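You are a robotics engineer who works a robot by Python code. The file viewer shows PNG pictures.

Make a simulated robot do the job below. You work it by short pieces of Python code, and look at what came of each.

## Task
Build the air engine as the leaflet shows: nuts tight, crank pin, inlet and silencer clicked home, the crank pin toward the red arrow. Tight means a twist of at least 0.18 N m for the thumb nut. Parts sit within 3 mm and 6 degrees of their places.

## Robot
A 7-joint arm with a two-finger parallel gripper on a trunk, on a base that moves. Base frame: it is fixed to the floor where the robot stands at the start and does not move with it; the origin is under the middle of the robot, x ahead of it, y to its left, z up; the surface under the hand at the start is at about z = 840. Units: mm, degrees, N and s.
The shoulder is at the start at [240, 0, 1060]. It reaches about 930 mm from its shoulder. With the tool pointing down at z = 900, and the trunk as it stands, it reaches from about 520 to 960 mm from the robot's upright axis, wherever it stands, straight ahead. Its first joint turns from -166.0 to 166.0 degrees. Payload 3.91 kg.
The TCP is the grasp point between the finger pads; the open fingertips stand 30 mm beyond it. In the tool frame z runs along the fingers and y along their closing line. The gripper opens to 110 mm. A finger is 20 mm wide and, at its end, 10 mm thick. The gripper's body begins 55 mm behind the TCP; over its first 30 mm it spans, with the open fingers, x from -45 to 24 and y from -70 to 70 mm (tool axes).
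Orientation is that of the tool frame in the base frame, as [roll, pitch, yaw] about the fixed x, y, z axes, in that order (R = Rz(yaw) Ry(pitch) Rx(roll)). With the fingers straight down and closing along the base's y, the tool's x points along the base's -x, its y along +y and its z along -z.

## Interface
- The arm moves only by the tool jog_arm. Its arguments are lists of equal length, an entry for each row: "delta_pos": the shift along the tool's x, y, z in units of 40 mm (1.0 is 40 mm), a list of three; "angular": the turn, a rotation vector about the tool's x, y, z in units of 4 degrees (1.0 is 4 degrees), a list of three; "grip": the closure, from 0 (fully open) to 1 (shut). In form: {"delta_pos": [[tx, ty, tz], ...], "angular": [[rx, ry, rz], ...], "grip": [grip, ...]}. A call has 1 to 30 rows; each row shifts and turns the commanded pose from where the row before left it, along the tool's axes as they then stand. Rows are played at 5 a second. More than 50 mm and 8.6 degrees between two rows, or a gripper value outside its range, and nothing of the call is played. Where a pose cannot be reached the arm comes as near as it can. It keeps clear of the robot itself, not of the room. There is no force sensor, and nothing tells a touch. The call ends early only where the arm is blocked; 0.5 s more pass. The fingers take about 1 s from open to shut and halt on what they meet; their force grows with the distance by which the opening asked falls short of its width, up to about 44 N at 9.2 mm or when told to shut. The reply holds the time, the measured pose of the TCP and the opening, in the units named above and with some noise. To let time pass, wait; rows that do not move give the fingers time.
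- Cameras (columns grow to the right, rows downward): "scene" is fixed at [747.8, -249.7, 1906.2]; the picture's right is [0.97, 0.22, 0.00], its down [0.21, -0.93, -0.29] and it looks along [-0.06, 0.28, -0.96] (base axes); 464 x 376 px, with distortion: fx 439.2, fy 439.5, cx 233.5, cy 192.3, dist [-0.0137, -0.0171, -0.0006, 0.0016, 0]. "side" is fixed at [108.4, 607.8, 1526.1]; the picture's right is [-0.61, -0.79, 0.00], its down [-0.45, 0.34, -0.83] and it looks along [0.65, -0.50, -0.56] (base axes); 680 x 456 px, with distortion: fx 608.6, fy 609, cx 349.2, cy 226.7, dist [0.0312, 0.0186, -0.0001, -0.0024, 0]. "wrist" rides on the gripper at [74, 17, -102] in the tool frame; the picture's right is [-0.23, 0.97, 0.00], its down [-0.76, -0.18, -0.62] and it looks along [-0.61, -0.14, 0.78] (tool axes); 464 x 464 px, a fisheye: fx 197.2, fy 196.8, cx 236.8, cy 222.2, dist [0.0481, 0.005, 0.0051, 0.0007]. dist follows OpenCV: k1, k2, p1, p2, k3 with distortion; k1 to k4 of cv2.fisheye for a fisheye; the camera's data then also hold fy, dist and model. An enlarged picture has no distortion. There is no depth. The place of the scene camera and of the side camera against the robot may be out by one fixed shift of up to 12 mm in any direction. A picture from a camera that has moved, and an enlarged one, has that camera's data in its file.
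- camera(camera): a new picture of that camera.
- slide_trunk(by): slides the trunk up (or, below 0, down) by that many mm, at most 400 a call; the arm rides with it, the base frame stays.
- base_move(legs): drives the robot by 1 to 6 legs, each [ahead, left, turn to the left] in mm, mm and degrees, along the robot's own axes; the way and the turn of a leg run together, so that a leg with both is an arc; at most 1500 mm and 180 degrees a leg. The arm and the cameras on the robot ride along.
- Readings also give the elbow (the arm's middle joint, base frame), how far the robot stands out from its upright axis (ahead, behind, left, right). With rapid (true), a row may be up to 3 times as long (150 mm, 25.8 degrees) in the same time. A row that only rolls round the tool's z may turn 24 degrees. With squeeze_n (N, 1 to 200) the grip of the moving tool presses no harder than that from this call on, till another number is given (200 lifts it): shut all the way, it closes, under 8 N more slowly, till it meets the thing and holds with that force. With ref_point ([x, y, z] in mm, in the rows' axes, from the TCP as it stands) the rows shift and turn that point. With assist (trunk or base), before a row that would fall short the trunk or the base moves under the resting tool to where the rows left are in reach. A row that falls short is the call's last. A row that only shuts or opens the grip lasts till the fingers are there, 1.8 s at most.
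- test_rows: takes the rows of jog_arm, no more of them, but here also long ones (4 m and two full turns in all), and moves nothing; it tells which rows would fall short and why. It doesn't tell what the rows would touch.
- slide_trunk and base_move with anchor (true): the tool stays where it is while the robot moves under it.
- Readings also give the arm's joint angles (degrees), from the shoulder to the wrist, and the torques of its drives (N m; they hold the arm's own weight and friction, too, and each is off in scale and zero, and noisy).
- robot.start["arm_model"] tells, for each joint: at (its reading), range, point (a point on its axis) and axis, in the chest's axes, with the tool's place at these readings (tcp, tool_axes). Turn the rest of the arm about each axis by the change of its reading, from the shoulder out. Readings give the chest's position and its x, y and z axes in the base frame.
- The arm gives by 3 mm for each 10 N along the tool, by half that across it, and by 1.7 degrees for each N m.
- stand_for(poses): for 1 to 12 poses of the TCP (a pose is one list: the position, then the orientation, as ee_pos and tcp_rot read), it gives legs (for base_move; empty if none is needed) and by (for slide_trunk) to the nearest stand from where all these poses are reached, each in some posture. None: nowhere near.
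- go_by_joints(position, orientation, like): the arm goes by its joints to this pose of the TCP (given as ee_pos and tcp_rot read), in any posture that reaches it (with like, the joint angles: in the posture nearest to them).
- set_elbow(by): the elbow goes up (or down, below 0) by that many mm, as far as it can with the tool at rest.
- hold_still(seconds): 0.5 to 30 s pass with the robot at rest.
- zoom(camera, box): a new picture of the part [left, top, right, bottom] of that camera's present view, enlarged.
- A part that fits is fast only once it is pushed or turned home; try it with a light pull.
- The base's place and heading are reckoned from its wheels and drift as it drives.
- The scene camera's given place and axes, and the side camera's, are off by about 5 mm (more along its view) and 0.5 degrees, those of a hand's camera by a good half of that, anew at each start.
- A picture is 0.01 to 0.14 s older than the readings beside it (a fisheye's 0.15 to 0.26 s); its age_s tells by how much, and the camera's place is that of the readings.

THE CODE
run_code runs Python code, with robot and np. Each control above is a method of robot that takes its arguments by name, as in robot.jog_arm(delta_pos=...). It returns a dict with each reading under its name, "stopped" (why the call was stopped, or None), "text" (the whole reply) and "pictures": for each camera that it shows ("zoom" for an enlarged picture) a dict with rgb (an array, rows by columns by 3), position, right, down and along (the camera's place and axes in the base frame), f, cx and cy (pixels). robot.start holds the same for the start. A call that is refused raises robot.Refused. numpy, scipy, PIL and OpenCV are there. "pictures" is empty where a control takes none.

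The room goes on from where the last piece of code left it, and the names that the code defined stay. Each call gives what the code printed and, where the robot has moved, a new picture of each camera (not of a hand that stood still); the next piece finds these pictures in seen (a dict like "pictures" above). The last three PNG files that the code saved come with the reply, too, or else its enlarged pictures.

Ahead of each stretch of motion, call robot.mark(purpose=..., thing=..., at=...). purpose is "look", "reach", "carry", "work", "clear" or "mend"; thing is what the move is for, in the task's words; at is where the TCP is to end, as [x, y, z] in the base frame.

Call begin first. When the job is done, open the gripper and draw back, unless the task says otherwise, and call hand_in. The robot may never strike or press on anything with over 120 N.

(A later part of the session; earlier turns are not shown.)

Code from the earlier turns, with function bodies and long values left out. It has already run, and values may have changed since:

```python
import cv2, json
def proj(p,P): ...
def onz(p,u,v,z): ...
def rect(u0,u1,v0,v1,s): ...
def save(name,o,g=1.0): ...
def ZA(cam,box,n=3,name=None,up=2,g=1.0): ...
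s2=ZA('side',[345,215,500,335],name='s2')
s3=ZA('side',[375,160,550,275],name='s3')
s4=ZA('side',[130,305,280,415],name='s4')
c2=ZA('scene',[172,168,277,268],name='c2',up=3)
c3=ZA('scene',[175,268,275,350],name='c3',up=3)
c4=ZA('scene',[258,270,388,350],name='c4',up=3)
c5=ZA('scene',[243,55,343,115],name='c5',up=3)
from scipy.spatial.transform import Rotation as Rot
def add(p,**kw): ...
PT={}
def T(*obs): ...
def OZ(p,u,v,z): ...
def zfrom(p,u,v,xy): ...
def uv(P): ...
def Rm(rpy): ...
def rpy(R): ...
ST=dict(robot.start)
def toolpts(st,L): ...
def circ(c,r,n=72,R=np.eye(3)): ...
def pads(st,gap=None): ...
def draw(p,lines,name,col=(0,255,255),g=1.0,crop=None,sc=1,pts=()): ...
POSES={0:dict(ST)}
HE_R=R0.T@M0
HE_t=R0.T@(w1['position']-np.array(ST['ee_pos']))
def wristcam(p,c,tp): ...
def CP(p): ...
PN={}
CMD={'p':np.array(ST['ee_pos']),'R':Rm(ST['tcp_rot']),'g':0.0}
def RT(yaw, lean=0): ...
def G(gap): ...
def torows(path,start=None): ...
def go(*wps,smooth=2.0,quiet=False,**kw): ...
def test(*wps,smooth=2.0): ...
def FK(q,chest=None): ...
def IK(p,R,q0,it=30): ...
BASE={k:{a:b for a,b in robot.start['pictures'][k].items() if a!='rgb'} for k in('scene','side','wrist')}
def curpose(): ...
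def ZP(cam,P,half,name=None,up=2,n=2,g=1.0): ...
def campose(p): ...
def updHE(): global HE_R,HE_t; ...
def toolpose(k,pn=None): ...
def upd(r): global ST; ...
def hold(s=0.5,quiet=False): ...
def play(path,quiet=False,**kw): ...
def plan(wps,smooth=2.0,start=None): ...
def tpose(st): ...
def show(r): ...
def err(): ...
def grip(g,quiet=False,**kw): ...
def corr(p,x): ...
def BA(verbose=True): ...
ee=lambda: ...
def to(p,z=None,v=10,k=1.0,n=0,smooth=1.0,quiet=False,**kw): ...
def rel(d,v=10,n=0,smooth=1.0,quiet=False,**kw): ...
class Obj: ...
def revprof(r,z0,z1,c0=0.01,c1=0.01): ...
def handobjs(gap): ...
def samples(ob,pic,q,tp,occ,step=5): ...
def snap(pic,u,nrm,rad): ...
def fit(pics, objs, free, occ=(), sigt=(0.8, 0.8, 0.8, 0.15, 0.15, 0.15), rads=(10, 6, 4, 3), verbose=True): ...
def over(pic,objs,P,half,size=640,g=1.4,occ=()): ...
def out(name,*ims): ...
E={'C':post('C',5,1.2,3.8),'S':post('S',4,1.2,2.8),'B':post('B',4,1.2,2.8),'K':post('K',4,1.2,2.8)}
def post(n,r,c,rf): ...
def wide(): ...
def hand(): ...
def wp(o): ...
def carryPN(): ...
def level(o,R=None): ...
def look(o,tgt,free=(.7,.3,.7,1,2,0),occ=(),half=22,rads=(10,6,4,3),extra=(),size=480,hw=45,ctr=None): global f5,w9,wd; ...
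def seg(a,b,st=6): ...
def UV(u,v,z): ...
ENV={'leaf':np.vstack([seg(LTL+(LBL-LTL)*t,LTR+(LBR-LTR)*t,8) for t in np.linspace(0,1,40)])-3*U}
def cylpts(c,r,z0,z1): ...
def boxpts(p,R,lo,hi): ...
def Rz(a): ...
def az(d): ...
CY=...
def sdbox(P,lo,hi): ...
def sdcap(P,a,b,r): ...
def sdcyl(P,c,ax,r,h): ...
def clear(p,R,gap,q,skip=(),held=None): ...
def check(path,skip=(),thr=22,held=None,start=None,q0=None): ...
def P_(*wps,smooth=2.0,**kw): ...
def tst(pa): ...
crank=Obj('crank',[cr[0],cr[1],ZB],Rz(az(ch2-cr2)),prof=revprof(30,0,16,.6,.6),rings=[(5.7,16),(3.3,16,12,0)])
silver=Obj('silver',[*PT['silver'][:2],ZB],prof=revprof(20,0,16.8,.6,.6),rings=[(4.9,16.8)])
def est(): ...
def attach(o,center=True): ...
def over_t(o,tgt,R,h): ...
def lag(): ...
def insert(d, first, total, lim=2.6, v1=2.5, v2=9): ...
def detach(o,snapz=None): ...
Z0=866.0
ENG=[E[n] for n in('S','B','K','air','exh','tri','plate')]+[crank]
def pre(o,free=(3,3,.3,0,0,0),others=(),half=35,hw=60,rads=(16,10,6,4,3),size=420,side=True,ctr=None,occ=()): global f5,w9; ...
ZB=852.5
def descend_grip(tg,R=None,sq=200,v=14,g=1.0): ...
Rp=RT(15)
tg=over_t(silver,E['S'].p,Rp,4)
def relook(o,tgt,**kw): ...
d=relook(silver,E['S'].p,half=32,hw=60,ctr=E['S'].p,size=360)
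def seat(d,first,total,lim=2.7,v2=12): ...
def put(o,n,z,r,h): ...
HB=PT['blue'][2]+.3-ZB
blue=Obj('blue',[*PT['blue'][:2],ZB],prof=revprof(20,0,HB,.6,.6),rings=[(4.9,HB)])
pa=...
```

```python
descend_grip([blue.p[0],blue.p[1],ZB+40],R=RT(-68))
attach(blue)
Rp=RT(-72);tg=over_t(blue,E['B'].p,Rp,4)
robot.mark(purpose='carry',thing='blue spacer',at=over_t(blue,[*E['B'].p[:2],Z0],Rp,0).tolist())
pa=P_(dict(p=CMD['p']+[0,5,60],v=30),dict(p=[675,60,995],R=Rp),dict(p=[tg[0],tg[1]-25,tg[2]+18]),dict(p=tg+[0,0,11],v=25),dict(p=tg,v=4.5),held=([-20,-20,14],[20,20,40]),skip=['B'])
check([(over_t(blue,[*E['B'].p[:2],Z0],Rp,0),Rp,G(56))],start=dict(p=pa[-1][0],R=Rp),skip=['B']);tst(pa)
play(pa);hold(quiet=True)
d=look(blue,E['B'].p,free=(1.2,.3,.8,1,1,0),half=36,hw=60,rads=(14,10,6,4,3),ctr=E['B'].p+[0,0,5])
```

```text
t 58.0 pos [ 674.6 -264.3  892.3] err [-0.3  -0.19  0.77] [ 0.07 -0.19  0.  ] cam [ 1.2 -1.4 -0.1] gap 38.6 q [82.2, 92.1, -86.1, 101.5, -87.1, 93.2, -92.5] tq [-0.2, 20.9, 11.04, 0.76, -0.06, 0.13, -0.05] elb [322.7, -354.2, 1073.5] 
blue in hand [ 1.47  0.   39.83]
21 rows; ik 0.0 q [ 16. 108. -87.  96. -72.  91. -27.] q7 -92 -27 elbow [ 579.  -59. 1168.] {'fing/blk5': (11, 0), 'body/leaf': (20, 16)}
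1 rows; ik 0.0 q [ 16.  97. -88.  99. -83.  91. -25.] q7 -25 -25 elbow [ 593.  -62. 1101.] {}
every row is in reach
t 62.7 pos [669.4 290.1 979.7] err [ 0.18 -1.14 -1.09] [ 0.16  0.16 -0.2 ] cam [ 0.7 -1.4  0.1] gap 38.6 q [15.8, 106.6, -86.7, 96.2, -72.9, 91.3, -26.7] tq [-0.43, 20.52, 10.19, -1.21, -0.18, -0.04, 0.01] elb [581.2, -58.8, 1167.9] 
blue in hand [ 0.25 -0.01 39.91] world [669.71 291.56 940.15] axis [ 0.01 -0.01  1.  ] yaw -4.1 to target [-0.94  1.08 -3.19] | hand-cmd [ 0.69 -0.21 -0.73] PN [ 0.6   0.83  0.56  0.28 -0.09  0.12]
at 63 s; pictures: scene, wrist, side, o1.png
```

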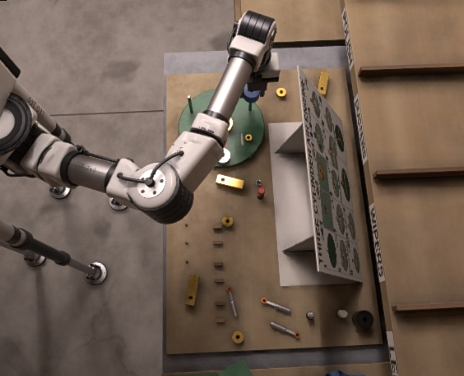

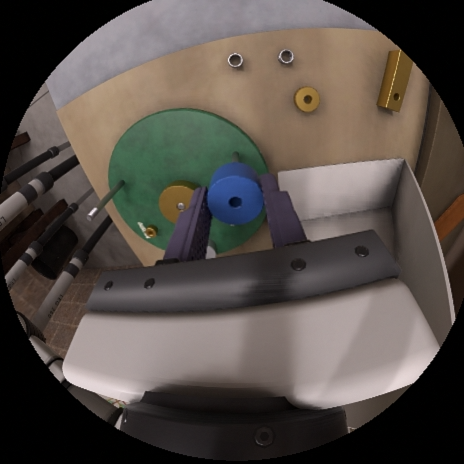

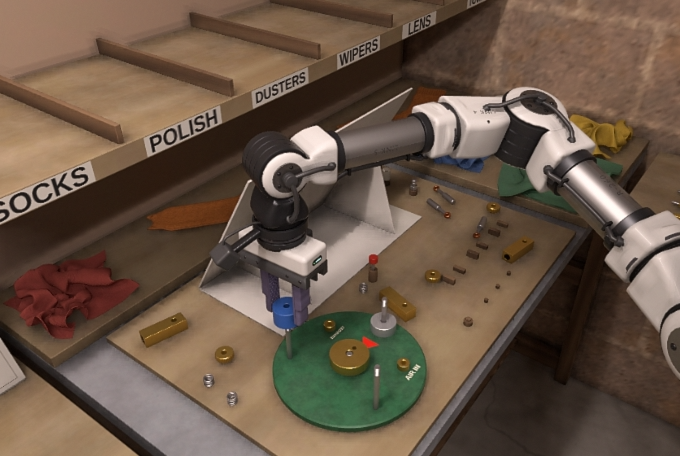

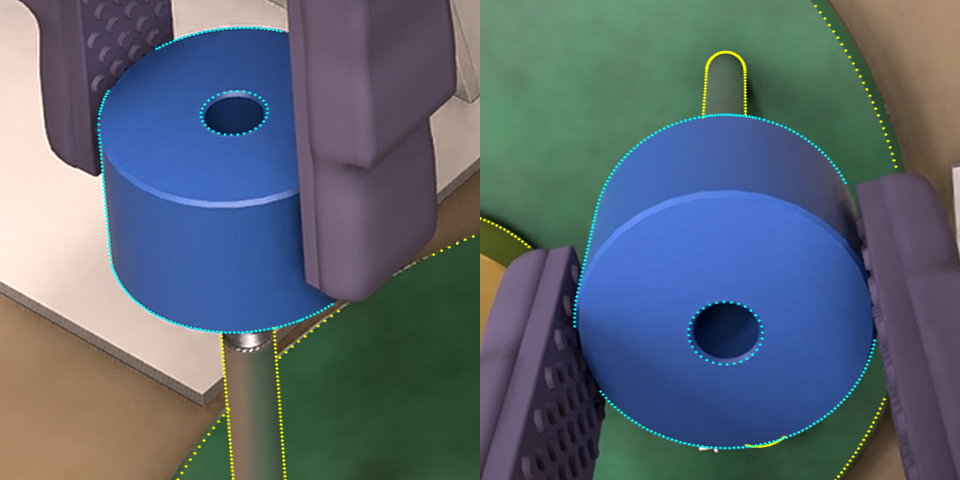

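```python
def adjust(o,d,Rc=None,v=2.5,quiet=True):
    # shift the held part's origin by d, turning by Rc about that origin
    Rc=np.eye(3) if Rc is None else Rc
    c=CMD['p']+CMD['R']@o.p;R=Rc@CMD['R']
    go(dict(p=c+d-R@o.p,R=R,v=v,w=2),smooth=1,quiet=quiet)
adjust(blue,np.array([d[0]*.9,d[1]*.9,d[2]+.8]),level(blue))
d=relook(blue,E['B'].p,half=36,hw=60,ctr=E['B'].p+[0,0,5],size=300)
if np.linalg.norm(d[:2])<1.0: ok=seat(d,5.5,E['B'].p[2]-Z0)
```

```text
blue in hand [ 0.27 -0.03 39.96] world [668.6  292.25 938.47] axis [-0. -0.  1.] yaw -4.1 to target [ 0.16  0.38 -1.51] | hand-cmd [ 0.29 -0.51  0.03] PN [ 1.28 -0.18  1.83  0.2  -0.2   0.1 ]
t 65.8 pos [666.7 292.2 971.6] err [-1.55 -0.71  0.21] [ 0.23  0.13 -0.2 ] cam [ 1.2 -2.2 -0.7] gap 38.6 q [15.5, 106.4, -87.5, 97.0, -73.9, 90.6, -25.9] tq [-0.09, 21.01, 10.6, -0.68, -0.1, 0.0, -0.01] elb [582.2, -60.5, 1165.1] 
lag [-0.3  -2.85 -0.54]
t 67.6 pos [668.5 291.7 905.7] err [ 0.25 -1.21  0.04] [ 0.23  0.13 -0.2 ] cam [ 0.1 -0.8 -0. ] gap 38.6 q [15.4, 101.9, -92.9, 99.3, -79.1, 85.6, -24.6] tq [-0.19, 20.91, 10.86, -0.4, -0.1, -0.02, -0.02] elb [587.5, -61.1, 1134.6] 
lag [ 0.39 -2.01  0.04]
at 68 s; pictures: scene, wrist, side, o1.png
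```

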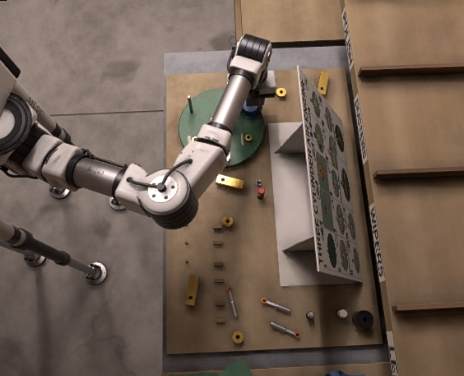

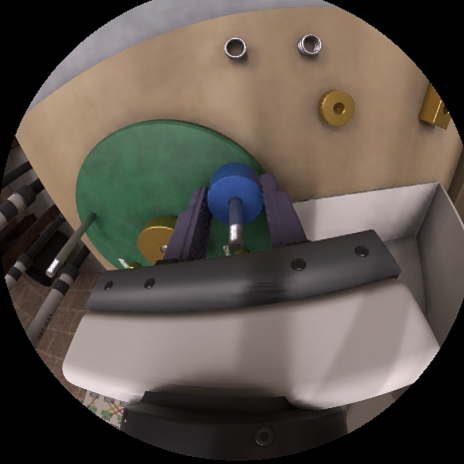

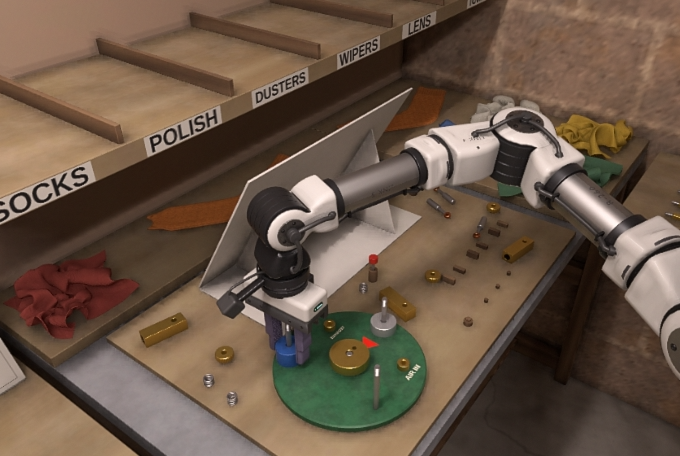

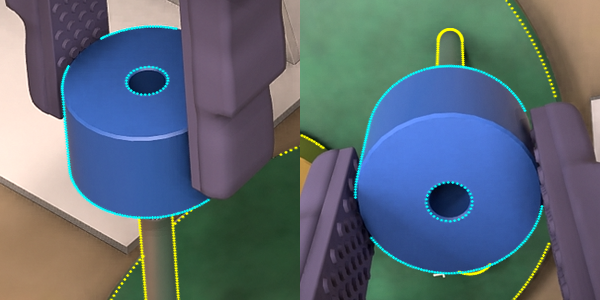

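```python
HK=34.7
black=Obj('black',[*OZ(c4,1141,667,ZB+HK)[:2],ZB],prof=revprof(20,0,HK,.6,.6),rings=[(4.9,HK)])
c4['hand']=False
fit([c4],[black],{black:(1,1,.1,0,0,0)},sigt=None,rads=(6,4,3));ENV['black']=cylpts(black.p,20,ZB,ZB+HK)
out('o1',over(c4,[black],black.p+[0,0,15],40,400,g=2.5))
q0=np.array([70,94,-84,60,-85,95,0.])
for th in (-135,-145,-155,-165):
  for ln in (-30,-35,-40,-45):
    R=RT(th,ln);p=black.p+[0,0,23]-R[:,2]*16
    q,e=IK(p,R,q0,80);c=clear(p,R,56,q,skip=['black'])
    W=p-205*R[:,2]
    print(th,ln,'e',round(e,1),'reach',round(np.linalg.norm(W-FK(q)[2][1])),q.round(0),{'%s/%s'%k:round(float(v)) for k,v in sorted(c.items(),key=lambda kv:kv[1])[:4]})
```

```text
fit [('sc', 'black', 146, 0.6)]
  black [1034.   -164.16  852.5 ] rpy [ 0. -0.  0.]
-135 -30 e 31.8 reach 755 [ 22.  89. -73.   6. -79.  76. -63.] {'fing/sil': 4, 'body/leaf': 29, 'wrist/shelf': 35, 'body/sil': 38}
-135 -35 e 24.8 reach 748 [ 24.  88. -71.   9. -77.  73. -64.] {'fing/sil': 2, 'body/leaf': 34, 'body/sil': 35, 'body/inlet': 40}
-135 -40 e 19.5 reach 741 [ 27.  86. -68.  15. -77.  71. -64.] {'fing/sil': 0, 'body/sil': 33, 'body/inlet': 34, 'body/leaf': 38}
-135 -45 e 13.1 reach 736 [ 31.  83. -66.  20. -75.  69. -65.] {'fing/sil': -3, 'body/inlet': 28, 'body/sil': 31, 'fing/leaf': 41}
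-145 -30 e 16.1 reach 738 [ 20.  89. -74.   6. -82.  72. -54.] {'fing/sil': 9, 'body/leaf': 23, 'body/sil': 36, 'wrist/shelf': 40}
-145 -35 e 7.0 reach 729 [ 24.  88. -72.  10. -80.  69. -54.] {'fing/sil': 7, 'body/leaf': 24, 'body/sil': 33, 'body/inlet': 35}
-145 -40 e 0.0 reach 720 [ 31.  85. -70.  23. -81.  65. -50.] {'fing/sil': 4, 'body/leaf': 27, 'body/inlet': 28, 'body/sil': 30}
-145 -45 e 0.0 reach 712 [ 35.  82. -69.  31. -80.  61. -49.] {'fing/sil': 1, 'body/inlet': 22, 'body/sil': 27, 'body/leaf': 31}
-155 -30 e 0.5 reach 724 [ 22.  89. -76.  11. -86.  68. -40.] {'fing/sil': 14, 'body/leaf': 18, 'wrist/leaf': 27, 'arm/leaf': 33}
-155 -35 e 0.0 reach 712 [ 33.  86. -76.  32. -87.  63. -31.] {'fing/sil': 11, 'body/leaf': 18, 'body/sil': 31, 'body/inlet': 34}
-155 -40 e 0.0 reach 701 [ 38.  83. -75.  40. -88.  58. -29.] {'fing/sil': 8, 'body/leaf': 19, 'body/inlet': 26, 'body/sil': 27}
-155 -45 e 0.0 reach 691 [ 41.  81. -73.  45. -88.  54. -29.] {'fing/sil': 6, 'body/inlet': 19, 'body/leaf': 20, 'body/sil': 24}
-165 -30 e 0.0 reach 713 [ 31.  88. -80.  31. -91.  64. -17.] {'body/leaf': 13, 'wrist/leaf': 18, 'fing/sil': 19, 'arm/leaf': 27}
-165 -35 e 0.0 reach 699 [ 37.  86. -79.  41. -93.  59. -13.] {'body/leaf': 13, 'fing/sil': 17, 'wrist/leaf': 24, 'body/sil': 30}
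-165 -40 e 0.0 reach 686 [ 41.  84. -79.  48. -95.  54. -10.] {'body/leaf': 12, 'fing/sil': 14, 'body/sil': 26, 'wrist/leaf': 26}
-165 -45 e 0.0 reach 674 [ 44.  82. -79.  54. -97.  49.  -9.] {'fing/sil': 12, 'body/leaf': 13, 'body/inlet': 22, 'body/sil': 22}
at 68 s; pictures: o1.png
```

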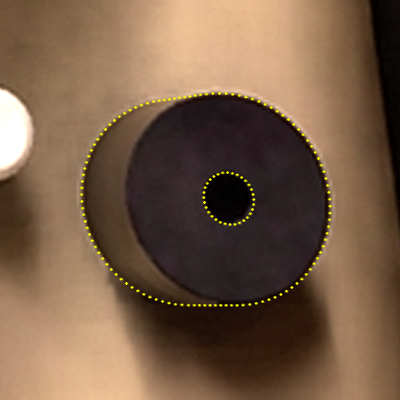

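```python
put(blue,'B',Z0,20,HB);ENG.append(blue)
RK=RT(-156,-38);pK=black.p+[0,0,23]-RK[:,2]*16
st=dict(CMD);st['g']=G(56)
wK=[dict(p=CMD['p']+[-3,0,78],v=32),dict(p=[660,60,992],R=RT(-92,-4)),dict(p=[760,-235,975],R=RT(-145,-28)),dict(p=[900,-232,945],R=RK,g=G(54)),dict(p=pK+[-12,-8,42],v=35),dict(p=pK+[-5,-2,28],v=14)]
pa=plan(wK,start=st);qK=check(pa,start=st);tst(pa)
print(pK)
for th in(-50,-70,-90,-110):
    R=RT(th,-38);p=np.array([*E['K'].p[:2],Z0+23])-R[:,2]*16
    q,e=IK(p,R,ST['joint angles'],80);c=clear(p,R,56,q)
    print(th,round(e,1),q.round(0),FK(q)[2][3].round(0),{'%s/%s'%k:round(float(v)) for k,v in sorted(c.items(),key=lambda kv:kv[1])[:4]})
```

```text
26 rows; ik 0.0 q [ 38.  88. -80.  41. -84.  60. -26.] q7 -26 -16 elbow [ 545. -197. 1052.] {'fing/black': (7, 25), 'fing/blue': (7, 0), 'body/leaf': (20, 25)}
every row is in reach
[1025.   -168.16  888.11]
-50 0.0 [ 40.  81. -85. 125. -67.  73. -48.] [ 536. -203. 1006.] {'fing/K': 25, 'body/K': 25, 'fing/crank': 26, 'body/crank': 36}
-70 0.0 [ 46.  83. -86. 133. -77.  63. -26.] [ 515. -232. 1016.] {'fing/crank': 18, 'fing/K': 24, 'body/K': 25, 'body/crank': 44}
-90 0.0 [ 48.  87. -89. 142. -93.  55.   4.] [ 506. -247. 1045.] {'fing/crank': 16, 'fing/K': 24, 'body/K': 25, 'body/air': 46}
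-110 11.6 [  46.   93.  -90.  147. -112.   56.   39.] [ 514. -237. 1076.] {'fing/crank': 20, 'fing/K': 24, 'body/K': 25, 'fing/air': 41}
at 68 s; pictures: scene, wrist, side
```

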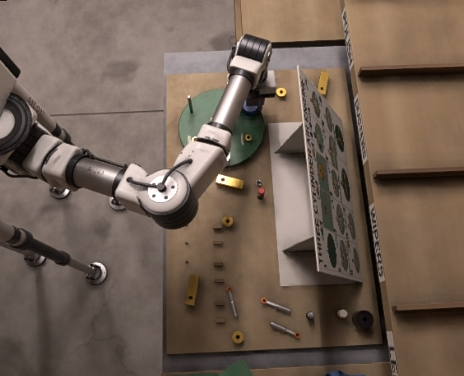

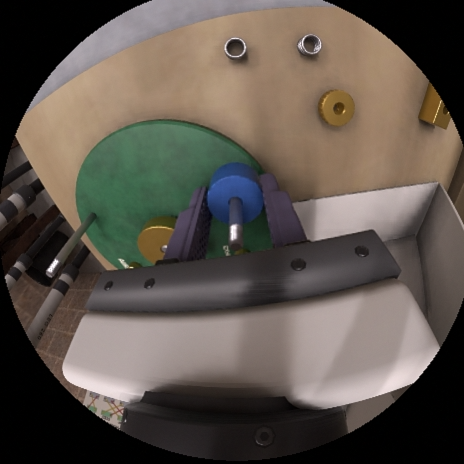

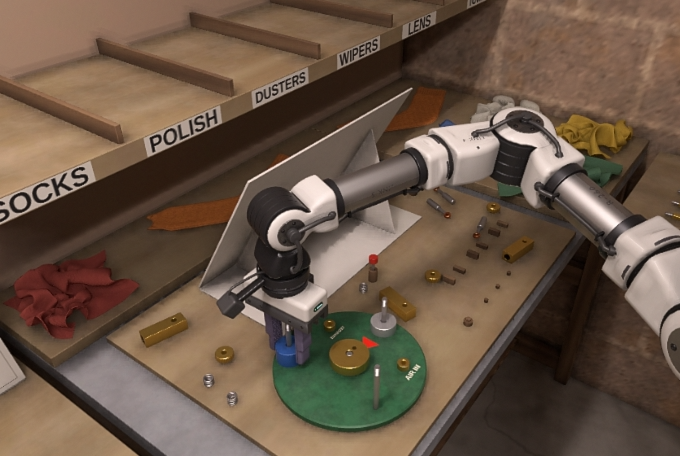

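```python
robot.mark(purpose='clear',thing='blue spacer',at=(CMD['p']+[0,0,70]).tolist())
grip(G(56),quiet=True)
wK[-2]=dict(p=pK+[-22,-14,46],v=35);wK[-1]=dict(p=pK+[-4,-2,35],v=14);wK[3]['g']=G(56)
robot.mark(purpose='reach',thing='black spacer',at=pK.tolist())
pa=P_(*wK);play(pa);hold(quiet=True)
pre(black,side=False,half=40,size=500)
c7=ZP('scene',[960,-160,950],75,'c7',up=2,g=1.5)
```

```text
26 rows; ik 0.0 q [ 38.  88. -80.  40. -83.  61. -26.] q7 -26 -16 elbow [ 546. -195. 1056.] {'fing/blue': (7, 0), 'fing/black': (11, 25), 'body/leaf': (20, 25)}
t 74.0 pos [1020.9 -171.5  918.2] err [-0.1  -1.34 -4.91] [-0.   0.  -0.3] cam [-3.2 -0.4 -1.4] gap 55.9 q [38.0, 88.2, -80.0, 39.6, -82.9, 60.1, -26.4] tq [0.05, 30.05, 6.42, 1.53, 0.02, -0.6, -0.07] elb [541.4, -194.5, 1055.3] 
fit [('wr', 'black', 236, 1.1)]
  black [1031.12 -164.39  852.48] rpy [ 0. -0. -0.]
moved [-2.88 -0.24 -0.02] hand-cmd [-2.46 -1.37 -6.  ]
at 75 s; pictures: scene, wrist, side, o1.png, c7.png
```

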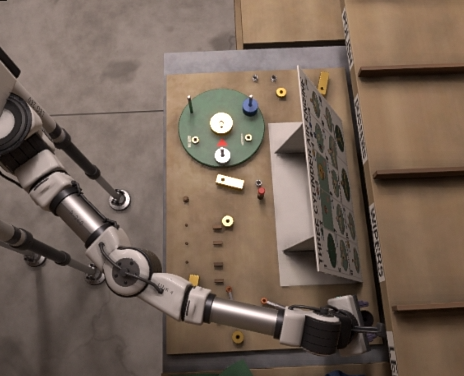

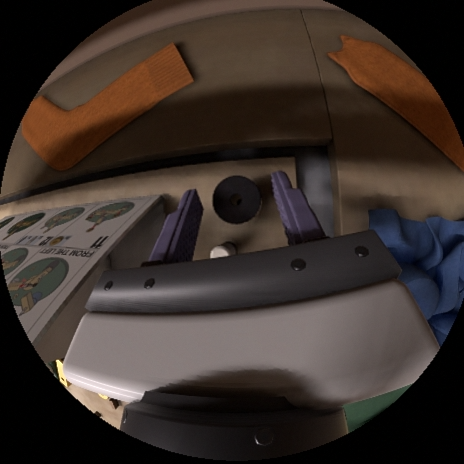

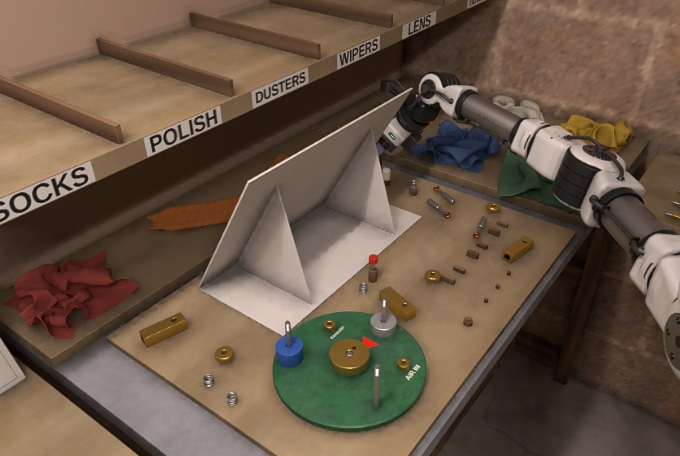

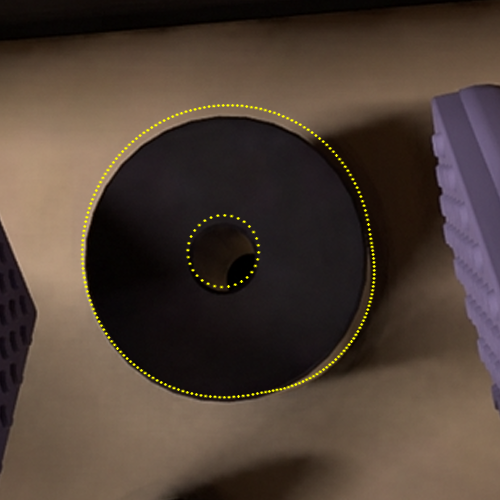

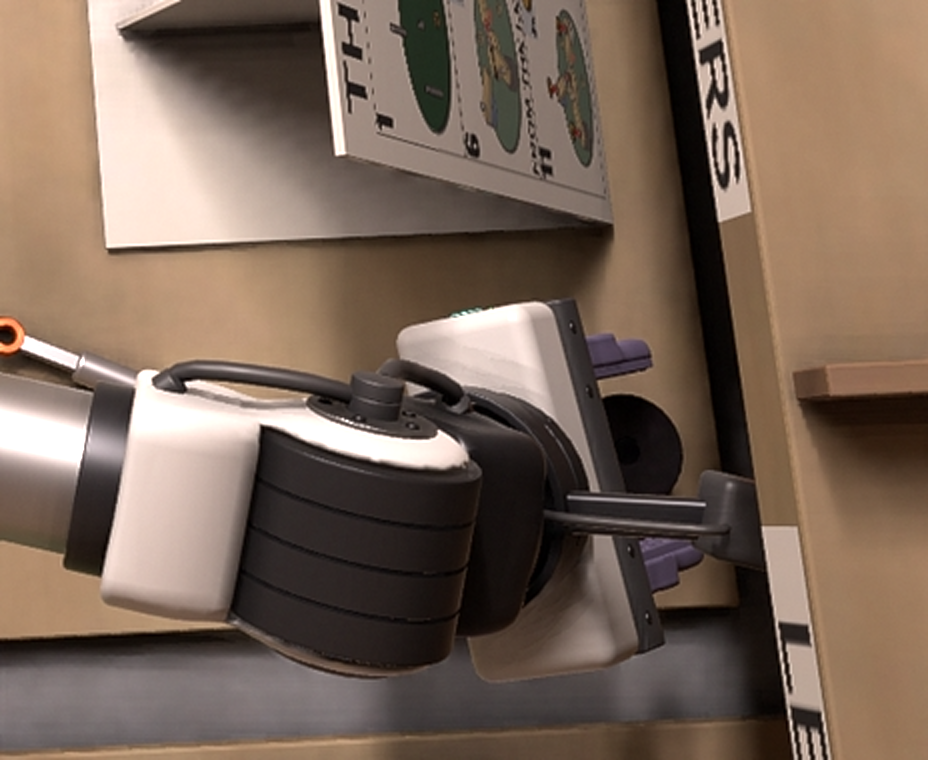

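```python
black.p=np.array([1034.0,-164.16,ZB])
k=curpose();PN[k]=np.array([0,0,4,0,0,0.])
w9=ZP('wrist',black.p+[0,0,30],50,None,n=4)
fit([w9],[black],{},sigt=(4,4,6,.15,.15,.15),rads=(20,14,8,5,3))
print(hand()[0]-CMD['p'])
def padl(tp,gap): 
    g=gap/2+.8;return [tp[0]+np.array([[-10,s*g,0],[-10,s*g,30],[10,s*g,30],[10,s*g,0]])@tp[1].T for s in(-1,1)]
c8=ZP('scene',[1030,-165,895],39,None,up=2)
out('o1',over(w9,[black],black.p+[0,0,20],40,560,g=2),cv2.resize(draw(c8,padl(hand(),ST['finger_gap']),None,g=1.8),(684,560)))
```

```text
fit [('wr', 'black', 311, 0.3)]
  hand 23 [ 1.48 -0.06  2.2  -0.   -0.   -0.  ]
[ 1.28 -1.39 -2.61]
at 75 s; pictures: o1.png
```

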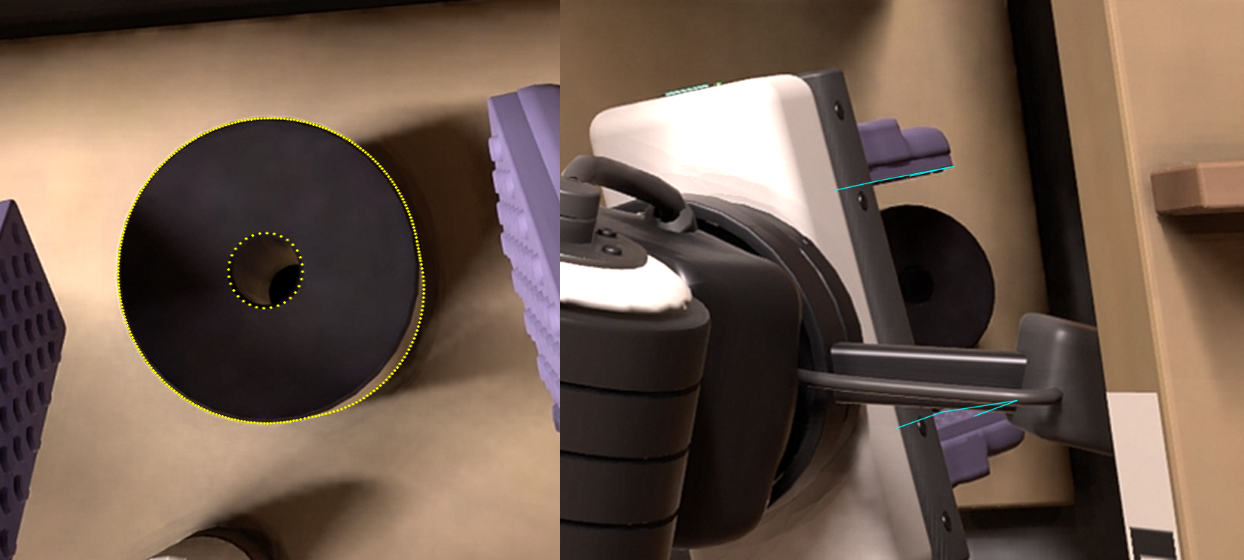

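```python
off=hand()[0]-CMD['p']
go(dict(p=pK-off,v=12),smooth=1.5);grip(1.0)
black.p=RK.T@(black.p-pK);black.R=RK.T;black.tool=True;ENV.pop('black');print(black.p)
Rp=RT(-62,-38);tg=over_t(black,E['K'].p,Rp,4)
wps=[dict(p=CMD['p']+[-2,-2,50],v=20),dict(p=[900,-228,960],v=36),dict(p=[740,-190,990],R=RT(-125,-38)),dict(p=[620,60,1008],R=RT(-80,-38)),dict(p=tg+[15,-30,20],R=Rp),dict(p=tg+[0,0,11],v=25),dict(p=tg,v=4.5)]
pa=P_(*wps,skip=['K']);tst(pa)
def heldcheck(pa,o,r,h,skip=()):
    best={}
    for i,(p,R,g) in enumerate(pa):
        c=p+R@o.p;ax=(R@o.R)[:,2]
        for n,Pn in ENV.items():
            if n in skip: continue
            v=sdcyl(Pn,c+ax*h/2,ax,r,h/2).min()
            if v<best.get(n,(15,))[0]: best[n]=(round(float(v)),i)
    print('held',best)
heldcheck(pa,black,20,HK,['K'])
tst(pa+plan([dict(p=over_t(black,[*E['K'].p[:2],Z0],Rp,0))],start=dict(p=pa[-1][0],R=Rp,g=1)))
```

```text
t 76.0 pos [1022.7 -167.2  891. ] err [-1.02 -0.43  0.28] [ 0.11 -0.06  0.06] cam [-1.8 -2.7 -0.4] gap 55.9 q [37.3, 86.0, -80.6, 38.7, -83.3, 58.1, -27.5] tq [-0.28, 30.2, 6.69, 1.82, 0.04, -0.5, -0.01] elb [543.9, -188.8, 1039.6] 
t 77.2 pos [1022.9 -167.6  890.9] err [-0.82 -0.83  0.18] [ 0.04 -0.09 -0.1 ] cam [-1.6 -2.9 -0.5] gap 38.0 q [37.1, 86.0, -80.5, 38.4, -83.3, 58.1, -27.7] tq [0.26, 30.6, 6.96, 1.16, -0.02, -0.54, -0.06] elb [548.8, -186.8, 1041.7] 
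[-14.16   0.    34.12]
27 rows; ik 0.0 q [ 42.  89. -75. 128. -61.  70. -33.] q7 -43 -16 elbow [ 530. -217. 1065.] {'body/leaf': (17, 0)}
every row is in reach
held {}
every row is in reach
at 77 s; pictures: scene, wrist, side
```

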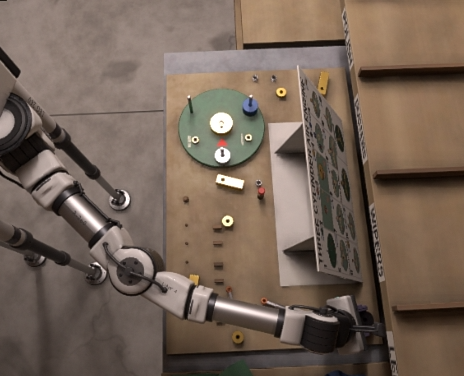

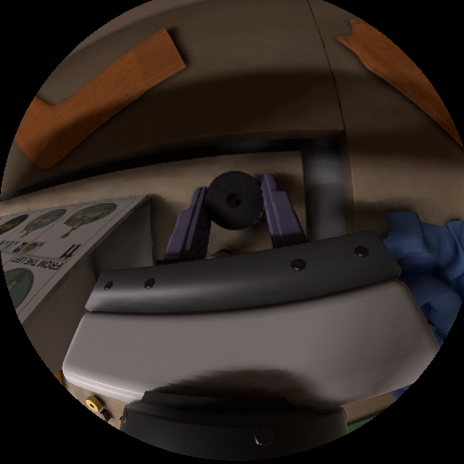

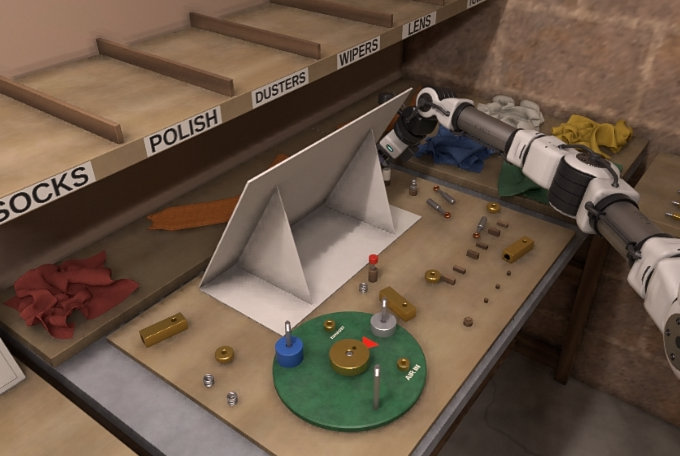

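```python
wps[-1]=dict(p=tg+[0,0,3],v=4.5);wps[-2]=dict(p=tg+[0,0,13],v=25);wps[0]=dict(p=CMD['p']+[-2,-2,56],v=20)
robot.mark(purpose='carry',thing='black spacer',at=over_t(black,[*E['K'].p[:2],Z0],Rp,0).tolist())
pa=P_(*wps,skip=['K']);play(pa);hold(quiet=True)
def wide():
    k=curpose();b=dict(BASE['wrist']);b['pose']=k;c=proj(CP(b),E['plate'].p);c=np.clip((c+np.array([237,160]))/2,[170,135],[300,170])
    p=ZA('wrist',[c[0]-105,c[1]-105,c[0]+105,c[1]+105],n=2,up=2);p['cam']='wrist';p['pose']=k;return [p]
d=look(black,E['K'].p,free=(2,.4,2,1.5,1.5,0),half=40,hw=60,rads=(24,16,10,6,4,3),ctr=E['K'].p+[0,0,15])
```

```text
27 rows; ik 0.0 q [ 42.  89. -74. 128. -61.  70. -33.] q7 -43 -16 elbow [ 530. -217. 1066.] {'body/leaf': (17, 0)}
t 82.9 pos [526.2 239.8 988.4] err [-0.26 -2.01 -0.02] [ 0.   0.  -0.3] cam [ 1.2 -2.  -1.1] gap 38.0 q [42.2, 87.9, -73.7, 128.0, -61.8, 71.4, -31.9] tq [-0.11, 15.98, 9.85, -0.15, 0.11, -0.59, -0.03] elb [530.6, -217.7, 1056.1] 
black in hand [-16.4   -0.36  37.51] world [522.93 248.71 947.97] axis [0.01 0.   1.  ] yaw 94.7 to target [-1.1   1.8  -2.16] | hand-cmd [ 1.49 -1.99 -0.8 ] PN [ 1.65  0.12 -0.88  0.12 -0.13  0.35]
at 83 s; pictures: scene, wrist, side, o1.png
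```

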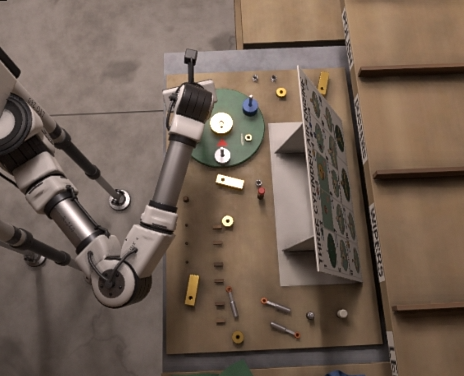

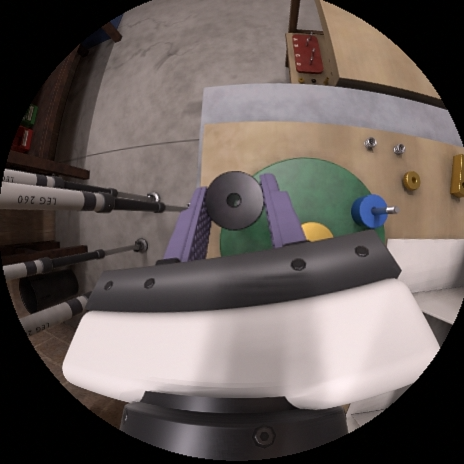

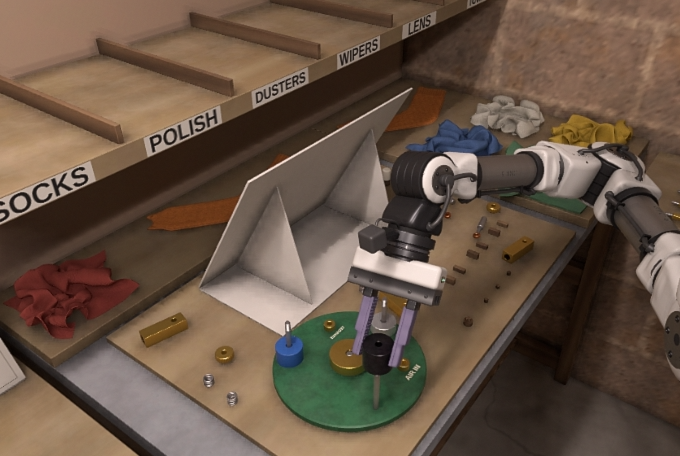

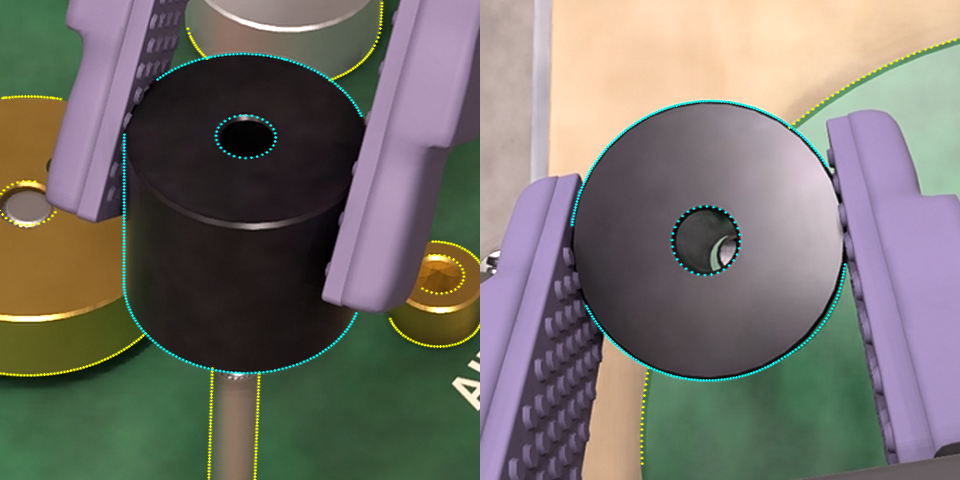

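```python
adjust(black,np.array([d[0]*.9,d[1]*.9,-.8]),level(black))
d=relook(black,E['K'].p,half=40,hw=60,ctr=E['K'].p+[0,0,15],size=360)
if np.linalg.norm(d[:2])<1.0: ok=seat(d,5.5,E['K'].p[2]-Z0)
```

```text
black in hand [-16.42  -0.38  37.6 ] world [521.68 249.86 946.8 ] axis [0. 0. 1.] yaw 94.9 to target [ 0.15  0.65 -0.98] | hand-cmd [ 1.27 -2.34 -1.06] PN [ 0.45 -0.83 -0.81 -0.05 -0.14  0.28]
t 86.0 pos [524.9 242.4 979.9] err [-0.23 -1.56 -0.21] [-0.15  0.01  0.01] cam [ 1.7 -2.4  0.2] gap 38.0 q [42.1, 87.6, -74.7, 128.7, -63.4, 70.5, -32.0] tq [-0.9, 16.17, 9.36, 0.34, 0.22, -0.87, -0.04] elb [530.0, -214.0, 1053.3] 
lag [ 1.63 -3.82 -0.07]
t 88.1 pos [525.1 242.9 905. ] err [-0.03 -1.06 -0.49] [-0.06  0.05  0.01] cam [ 2.6 -2.4 -0.2] gap 38.0 q [43.9, 82.5, -85.3, 130.2, -72.4, 66.2, -35.3] tq [-0.99, 14.65, 8.3, 0.9, 0.1, -0.81, -0.15] elb [520.3, -222.3, 1017.2] 
lag [ 2.77 -3.34 -0.76]
at 88 s; pictures: scene, wrist, side, o1.png
```

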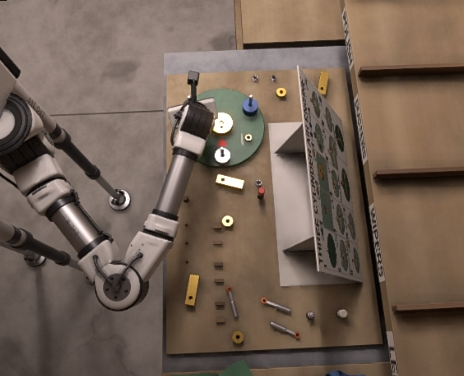

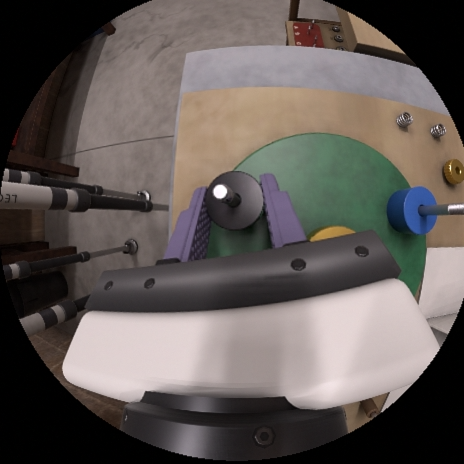

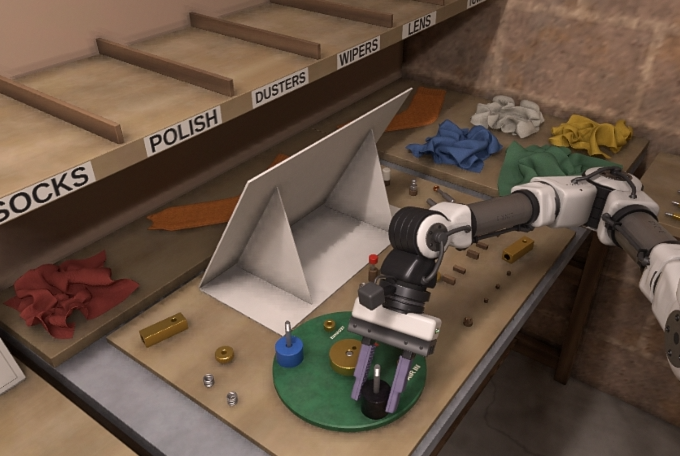

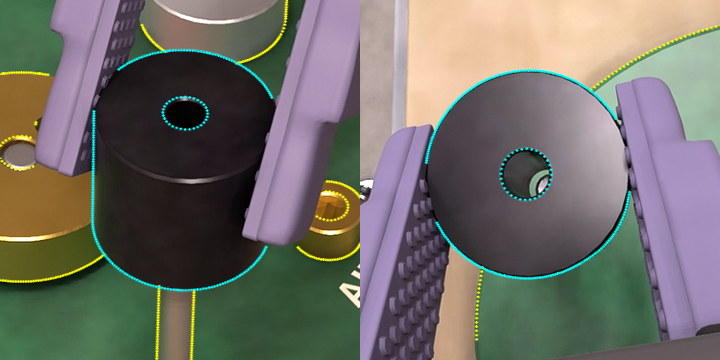

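```python
put(black,'K',Z0,20,HK);ENG.append(black)
D=np.array([toolpose(k)[1].T@(POSES[k]['cam'][0]-toolpose(k)[0]) for k in PN if 'cam' in POSES[k] and k not in(2,4,5)]);print(D.mean(0),D.std(0),HE_t)
HE2=D.mean(0)
def est():
    p,R=tpose(ST);R=Rot.from_matrix([R,ST['cam'][1]@HE_R.T]).mean().as_matrix();return .7*(ST['cam'][0]-R@HE2)+.3*p,R
def carryPN():
    k=curpose()
    if k not in PN: PN[k]=np.r_[est()[0]-tpose(ST)[0],0,0,0]
    return k
for a,b in(('cA1','cA4'),('cA2','cA3'),('cA1','cA2'),('cB1','cB4'),('cB2','cB3'),('cB1','cB2'),('cC1','cC4'),('cC1','cC2')): print(round(np.linalg.norm(PT[a]-PT[b]),1),end=' ')
print(np.linalg.norm(PT['cylA']-(PT['cA3']+PT['cA4'])/2),np.linalg.norm(PT['cylB']-(PT['cB3']+PT['cB4'])/2),PT['cylA'][2]-ZB)
HC=20.0
def mkcyl(n):
    a=np.linspace(0,2*np.pi,25)
    o=Obj(n,[*PT[n][:2],ZB],Rz(CY[n]),box=([-16,-11,0],[52,11,HC]),rings=[(4.9,HC)],polys=[[[-15.8,-10.8,HC],[51.8,-10.8,HC],[51.8,10.8,HC],[-15.8,10.8,HC],[-15.8,-10.8,HC]]])
    return o
cyl={n:mkcyl(n) for n in CY}
for p in (s2,s3,s4,c2,c3,c5): p['hand']=False
fit([s2,s3,s4,c2,c3],list(cyl.values()),{o:(1,1,.5,0,0,1) for o in cyl.values()},sigt=None,rads=(6,4,3))
out('o1',over(s4,cyl.values(),cyl['cylC'].p+[0,18,10],42,620),over(s3,cyl.values(),cyl['cylB'].p+[0,18,10],42,620))
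out('o2',over(s2,cyl.values(),cyl['cylA'].p+[18,0,10],42,500),over(c3,cyl.values(),cyl['cylB'].p+[0,18,10],42,500))
```

```text
[  74.44   16.61 -100.86] [1.37 1.03 0.66] [  75.05   16.37 -101.08]
67.4 67.1 21.4 67.5 67.2 21.5 67.5 21.3 15.667939435810055 15.783313132338584 19.466170883506493
fit [('si', 'cylA', 341, 0.8), ('si', 'cylB', 68, 0.1), ('si', 'cylB', 291, 0.7), ('si', 'cylC', 427, 0.9), ('sc', 'cylA', 367, 0.6), ('sc', 'cylB', 476, 1.2)]
  cylA [647.04  86.22 852.1 ] rpy [ 0.   0.  -1.2]
  cylB [ 643.35 -208.47  852.07] rpy [ 0.  -0.  94.9]
  cylC [842.   395.42 852.33] rpy [ 0.   0.  90.6]
at 88 s; pictures: o1.png, o2.png
```

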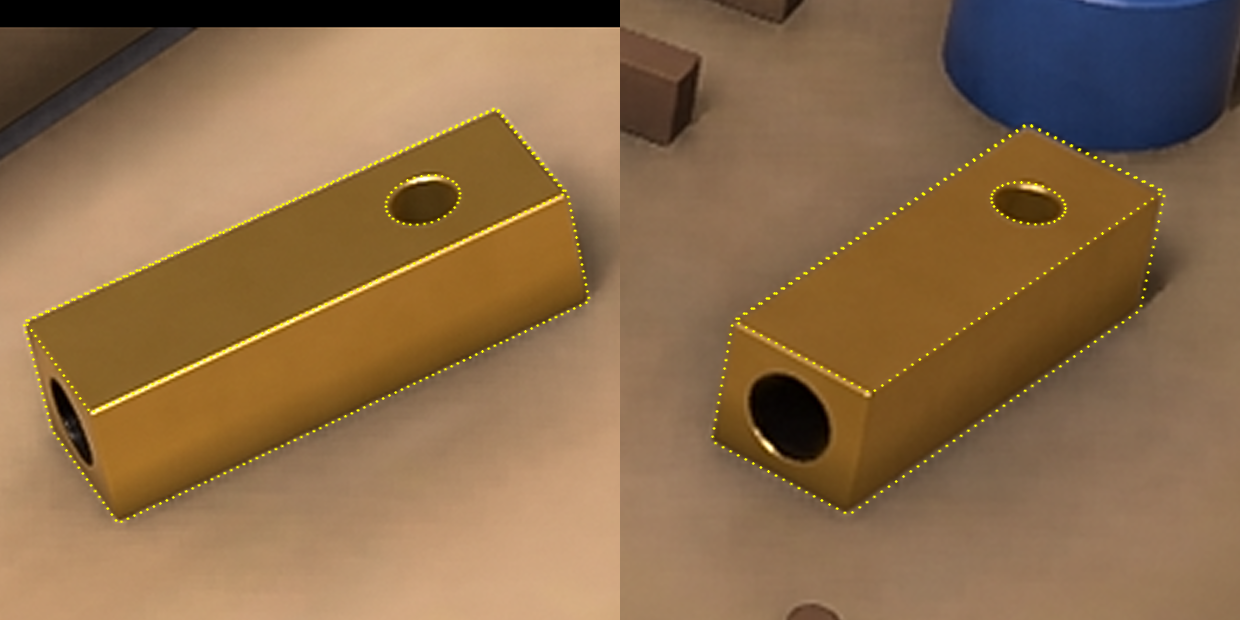

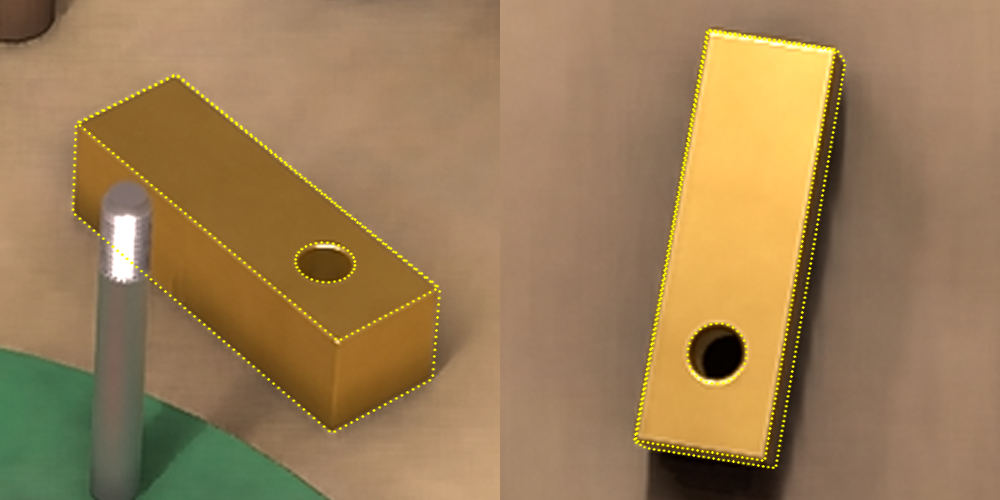

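```python
ZB=852.3
HOLE=crank.p+crank.R@[12,0,16]
DIR={n:az(HOLE-E[n].p) for n in 'SBK'};ZS={'S':Z0+16.8,'B':Z0+HB,'K':Z0+HK};print(HOLE,DIR,ZS)
cC=cyl['cylC'];yC=rpy(cC.R)[2]
for ln in (22,26,30):
    RC=RT(yC-90,ln);pC=cC.p+cC.R@[18,0,12]-RC[:,2]*24
    st=dict(CMD);st['g']=G(56)
    wC=[dict(p=CMD['p']+[6,-10,78],v=32),dict(p=[610,370,1010],R=RT(-22,2)),dict(p=[730,425,965],R=RC,g=G(86)),dict(p=pC+[-20,0,50],v=35),dict(p=pC+[-3,0,32],v=14)]
    pa=plan(wC+[dict(p=pC)],start=st);check(pa,start=st,thr=30)
    print('tip corner',min((pC+RC@[s*10,0,30])[2] for s in(-1,1))-ZB)
tst(pa)
```

```text
[611.03 217.67 886.04] {'S': 105.75266837937004, 'B': -127.60005066263521, 'K': -20.21341319087496} {'S': 882.8, 'B': np.float64(891.7066340243242), 'K': 900.7}
21 rows; ik 0.0 q [ -10.   97. -100.   59. -100.   77. -110.] q7 -110 -34 elbow [ 586.   94. 1098.] {'fing/black': (8, 1), 'fing/cylC': (8, 20), 'fing/K': (10, 4), 'wrist/shelf': (11, 17), 'arm/leaf': (22, 18), 'body/K': (29, 0)}
tip corner 2.7162991481566223
21 rows; ik 0.0 q [  -9.   98. -101.   63. -103.   75. -106.] q7 -106 -34 elbow [ 587.   87. 1102.] {'fing/black': (8, 1), 'fing/cylC': (8, 20), 'fing/K': (10, 4), 'wrist/shelf': (28, 17), 'body/K': (29, 0), 'arm/leaf': (30, 18)}
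tip corner 2.248992464030721
21 rows; ik 0.0 q [  -8.   99. -103.   67. -106.   74. -102.] q7 -102 -34 elbow [ 588.   81. 1106.] {'fing/black': (8, 1), 'fing/cylC': (8, 20), 'fing/K': (9, 4), 'body/K': (29, 0)}
tip corner 1.8293157870098185
every row is in reach
at 88 s; pictures: scene, wrist, side
```

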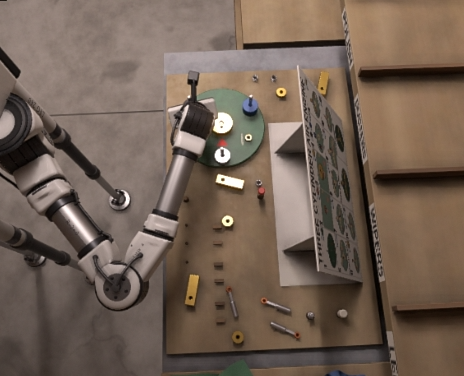

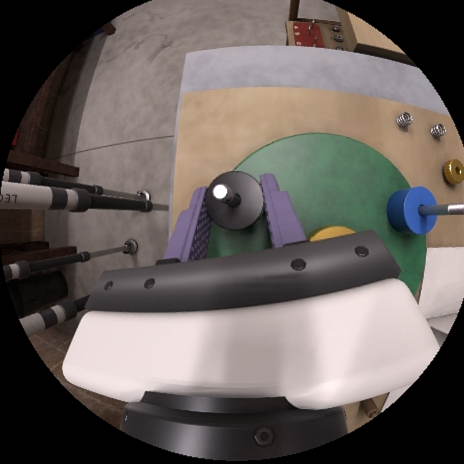

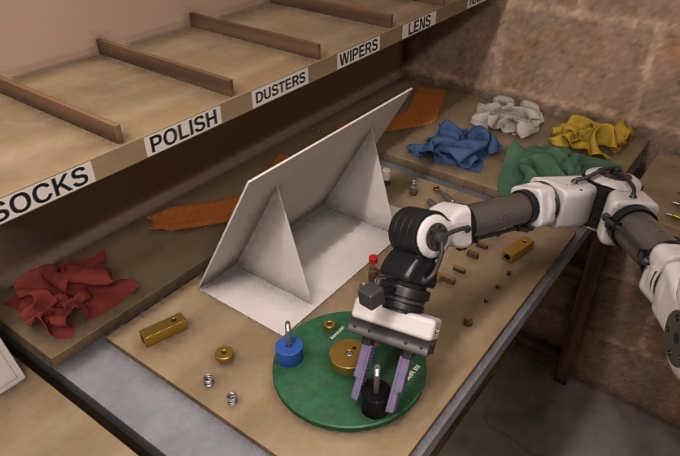

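```python
robot.mark(purpose='clear',thing='black spacer',at=(CMD['p']+[0,0,80]).tolist())
grip(G(56),quiet=True)
RC=RT(yC-90,30);pC=cC.p+cC.R@[18,0,12]-RC[:,2]*22.3
wC=[dict(p=CMD['p']+[2,-4,92],v=34),dict(p=[610,370,1015],R=RT(-22,2)),dict(p=[730,425,965],R=RC,g=G(86)),dict(p=pC+[-20,0,48],v=35),dict(p=pC+[-3,0,33],v=14)]
robot.mark(purpose='reach',thing='cylinder',at=pC.tolist())
pa=P_(*wC,thr=30);play(pa);hold(quiet=True)
pre(cC,free=(3,3,.3,0,0,3),half=50,ctr=cC.p+cC.R@[18,0,10],size=480)
```

```text
21 rows; ik 0.0 q [  -7.  101. -101.   67. -105.   76. -103.] q7 -103 -33 elbow [ 586.   79. 1122.] {'fing/black': (8, 0), 'body/K': (29, 0)}
t 93.5 pos [828.7 411.2 916.6] err [ 1.06 -2.09 -0.04] [-0.    0.    0.05] cam [0.3 1.9 0.5] gap 86.3 q [-7.1, 101.4, -101.8, 67.5, -104.2, 75.5, -102.8] tq [0.14, 27.46, 9.61, -0.68, -0.5, -0.09, 0.0] elb [587.0, 79.1, 1125.2] 
fit [('wr', 'cylC', 645, 0.7), ('si', 'cylC', 239, 1.1)]
  cylC [841.69 395.33 852.21] rpy [ 0.   0.  90.4]
  hand 26 [ 0.51  1.89  1.04  0.06 -0.07  0.  ]
moved [-0.3  -0.08 -0.12] hand-cmd [ 1.37 -0.3   1.4 ]
at 94 s; pictures: scene, wrist, side, o1.png
```

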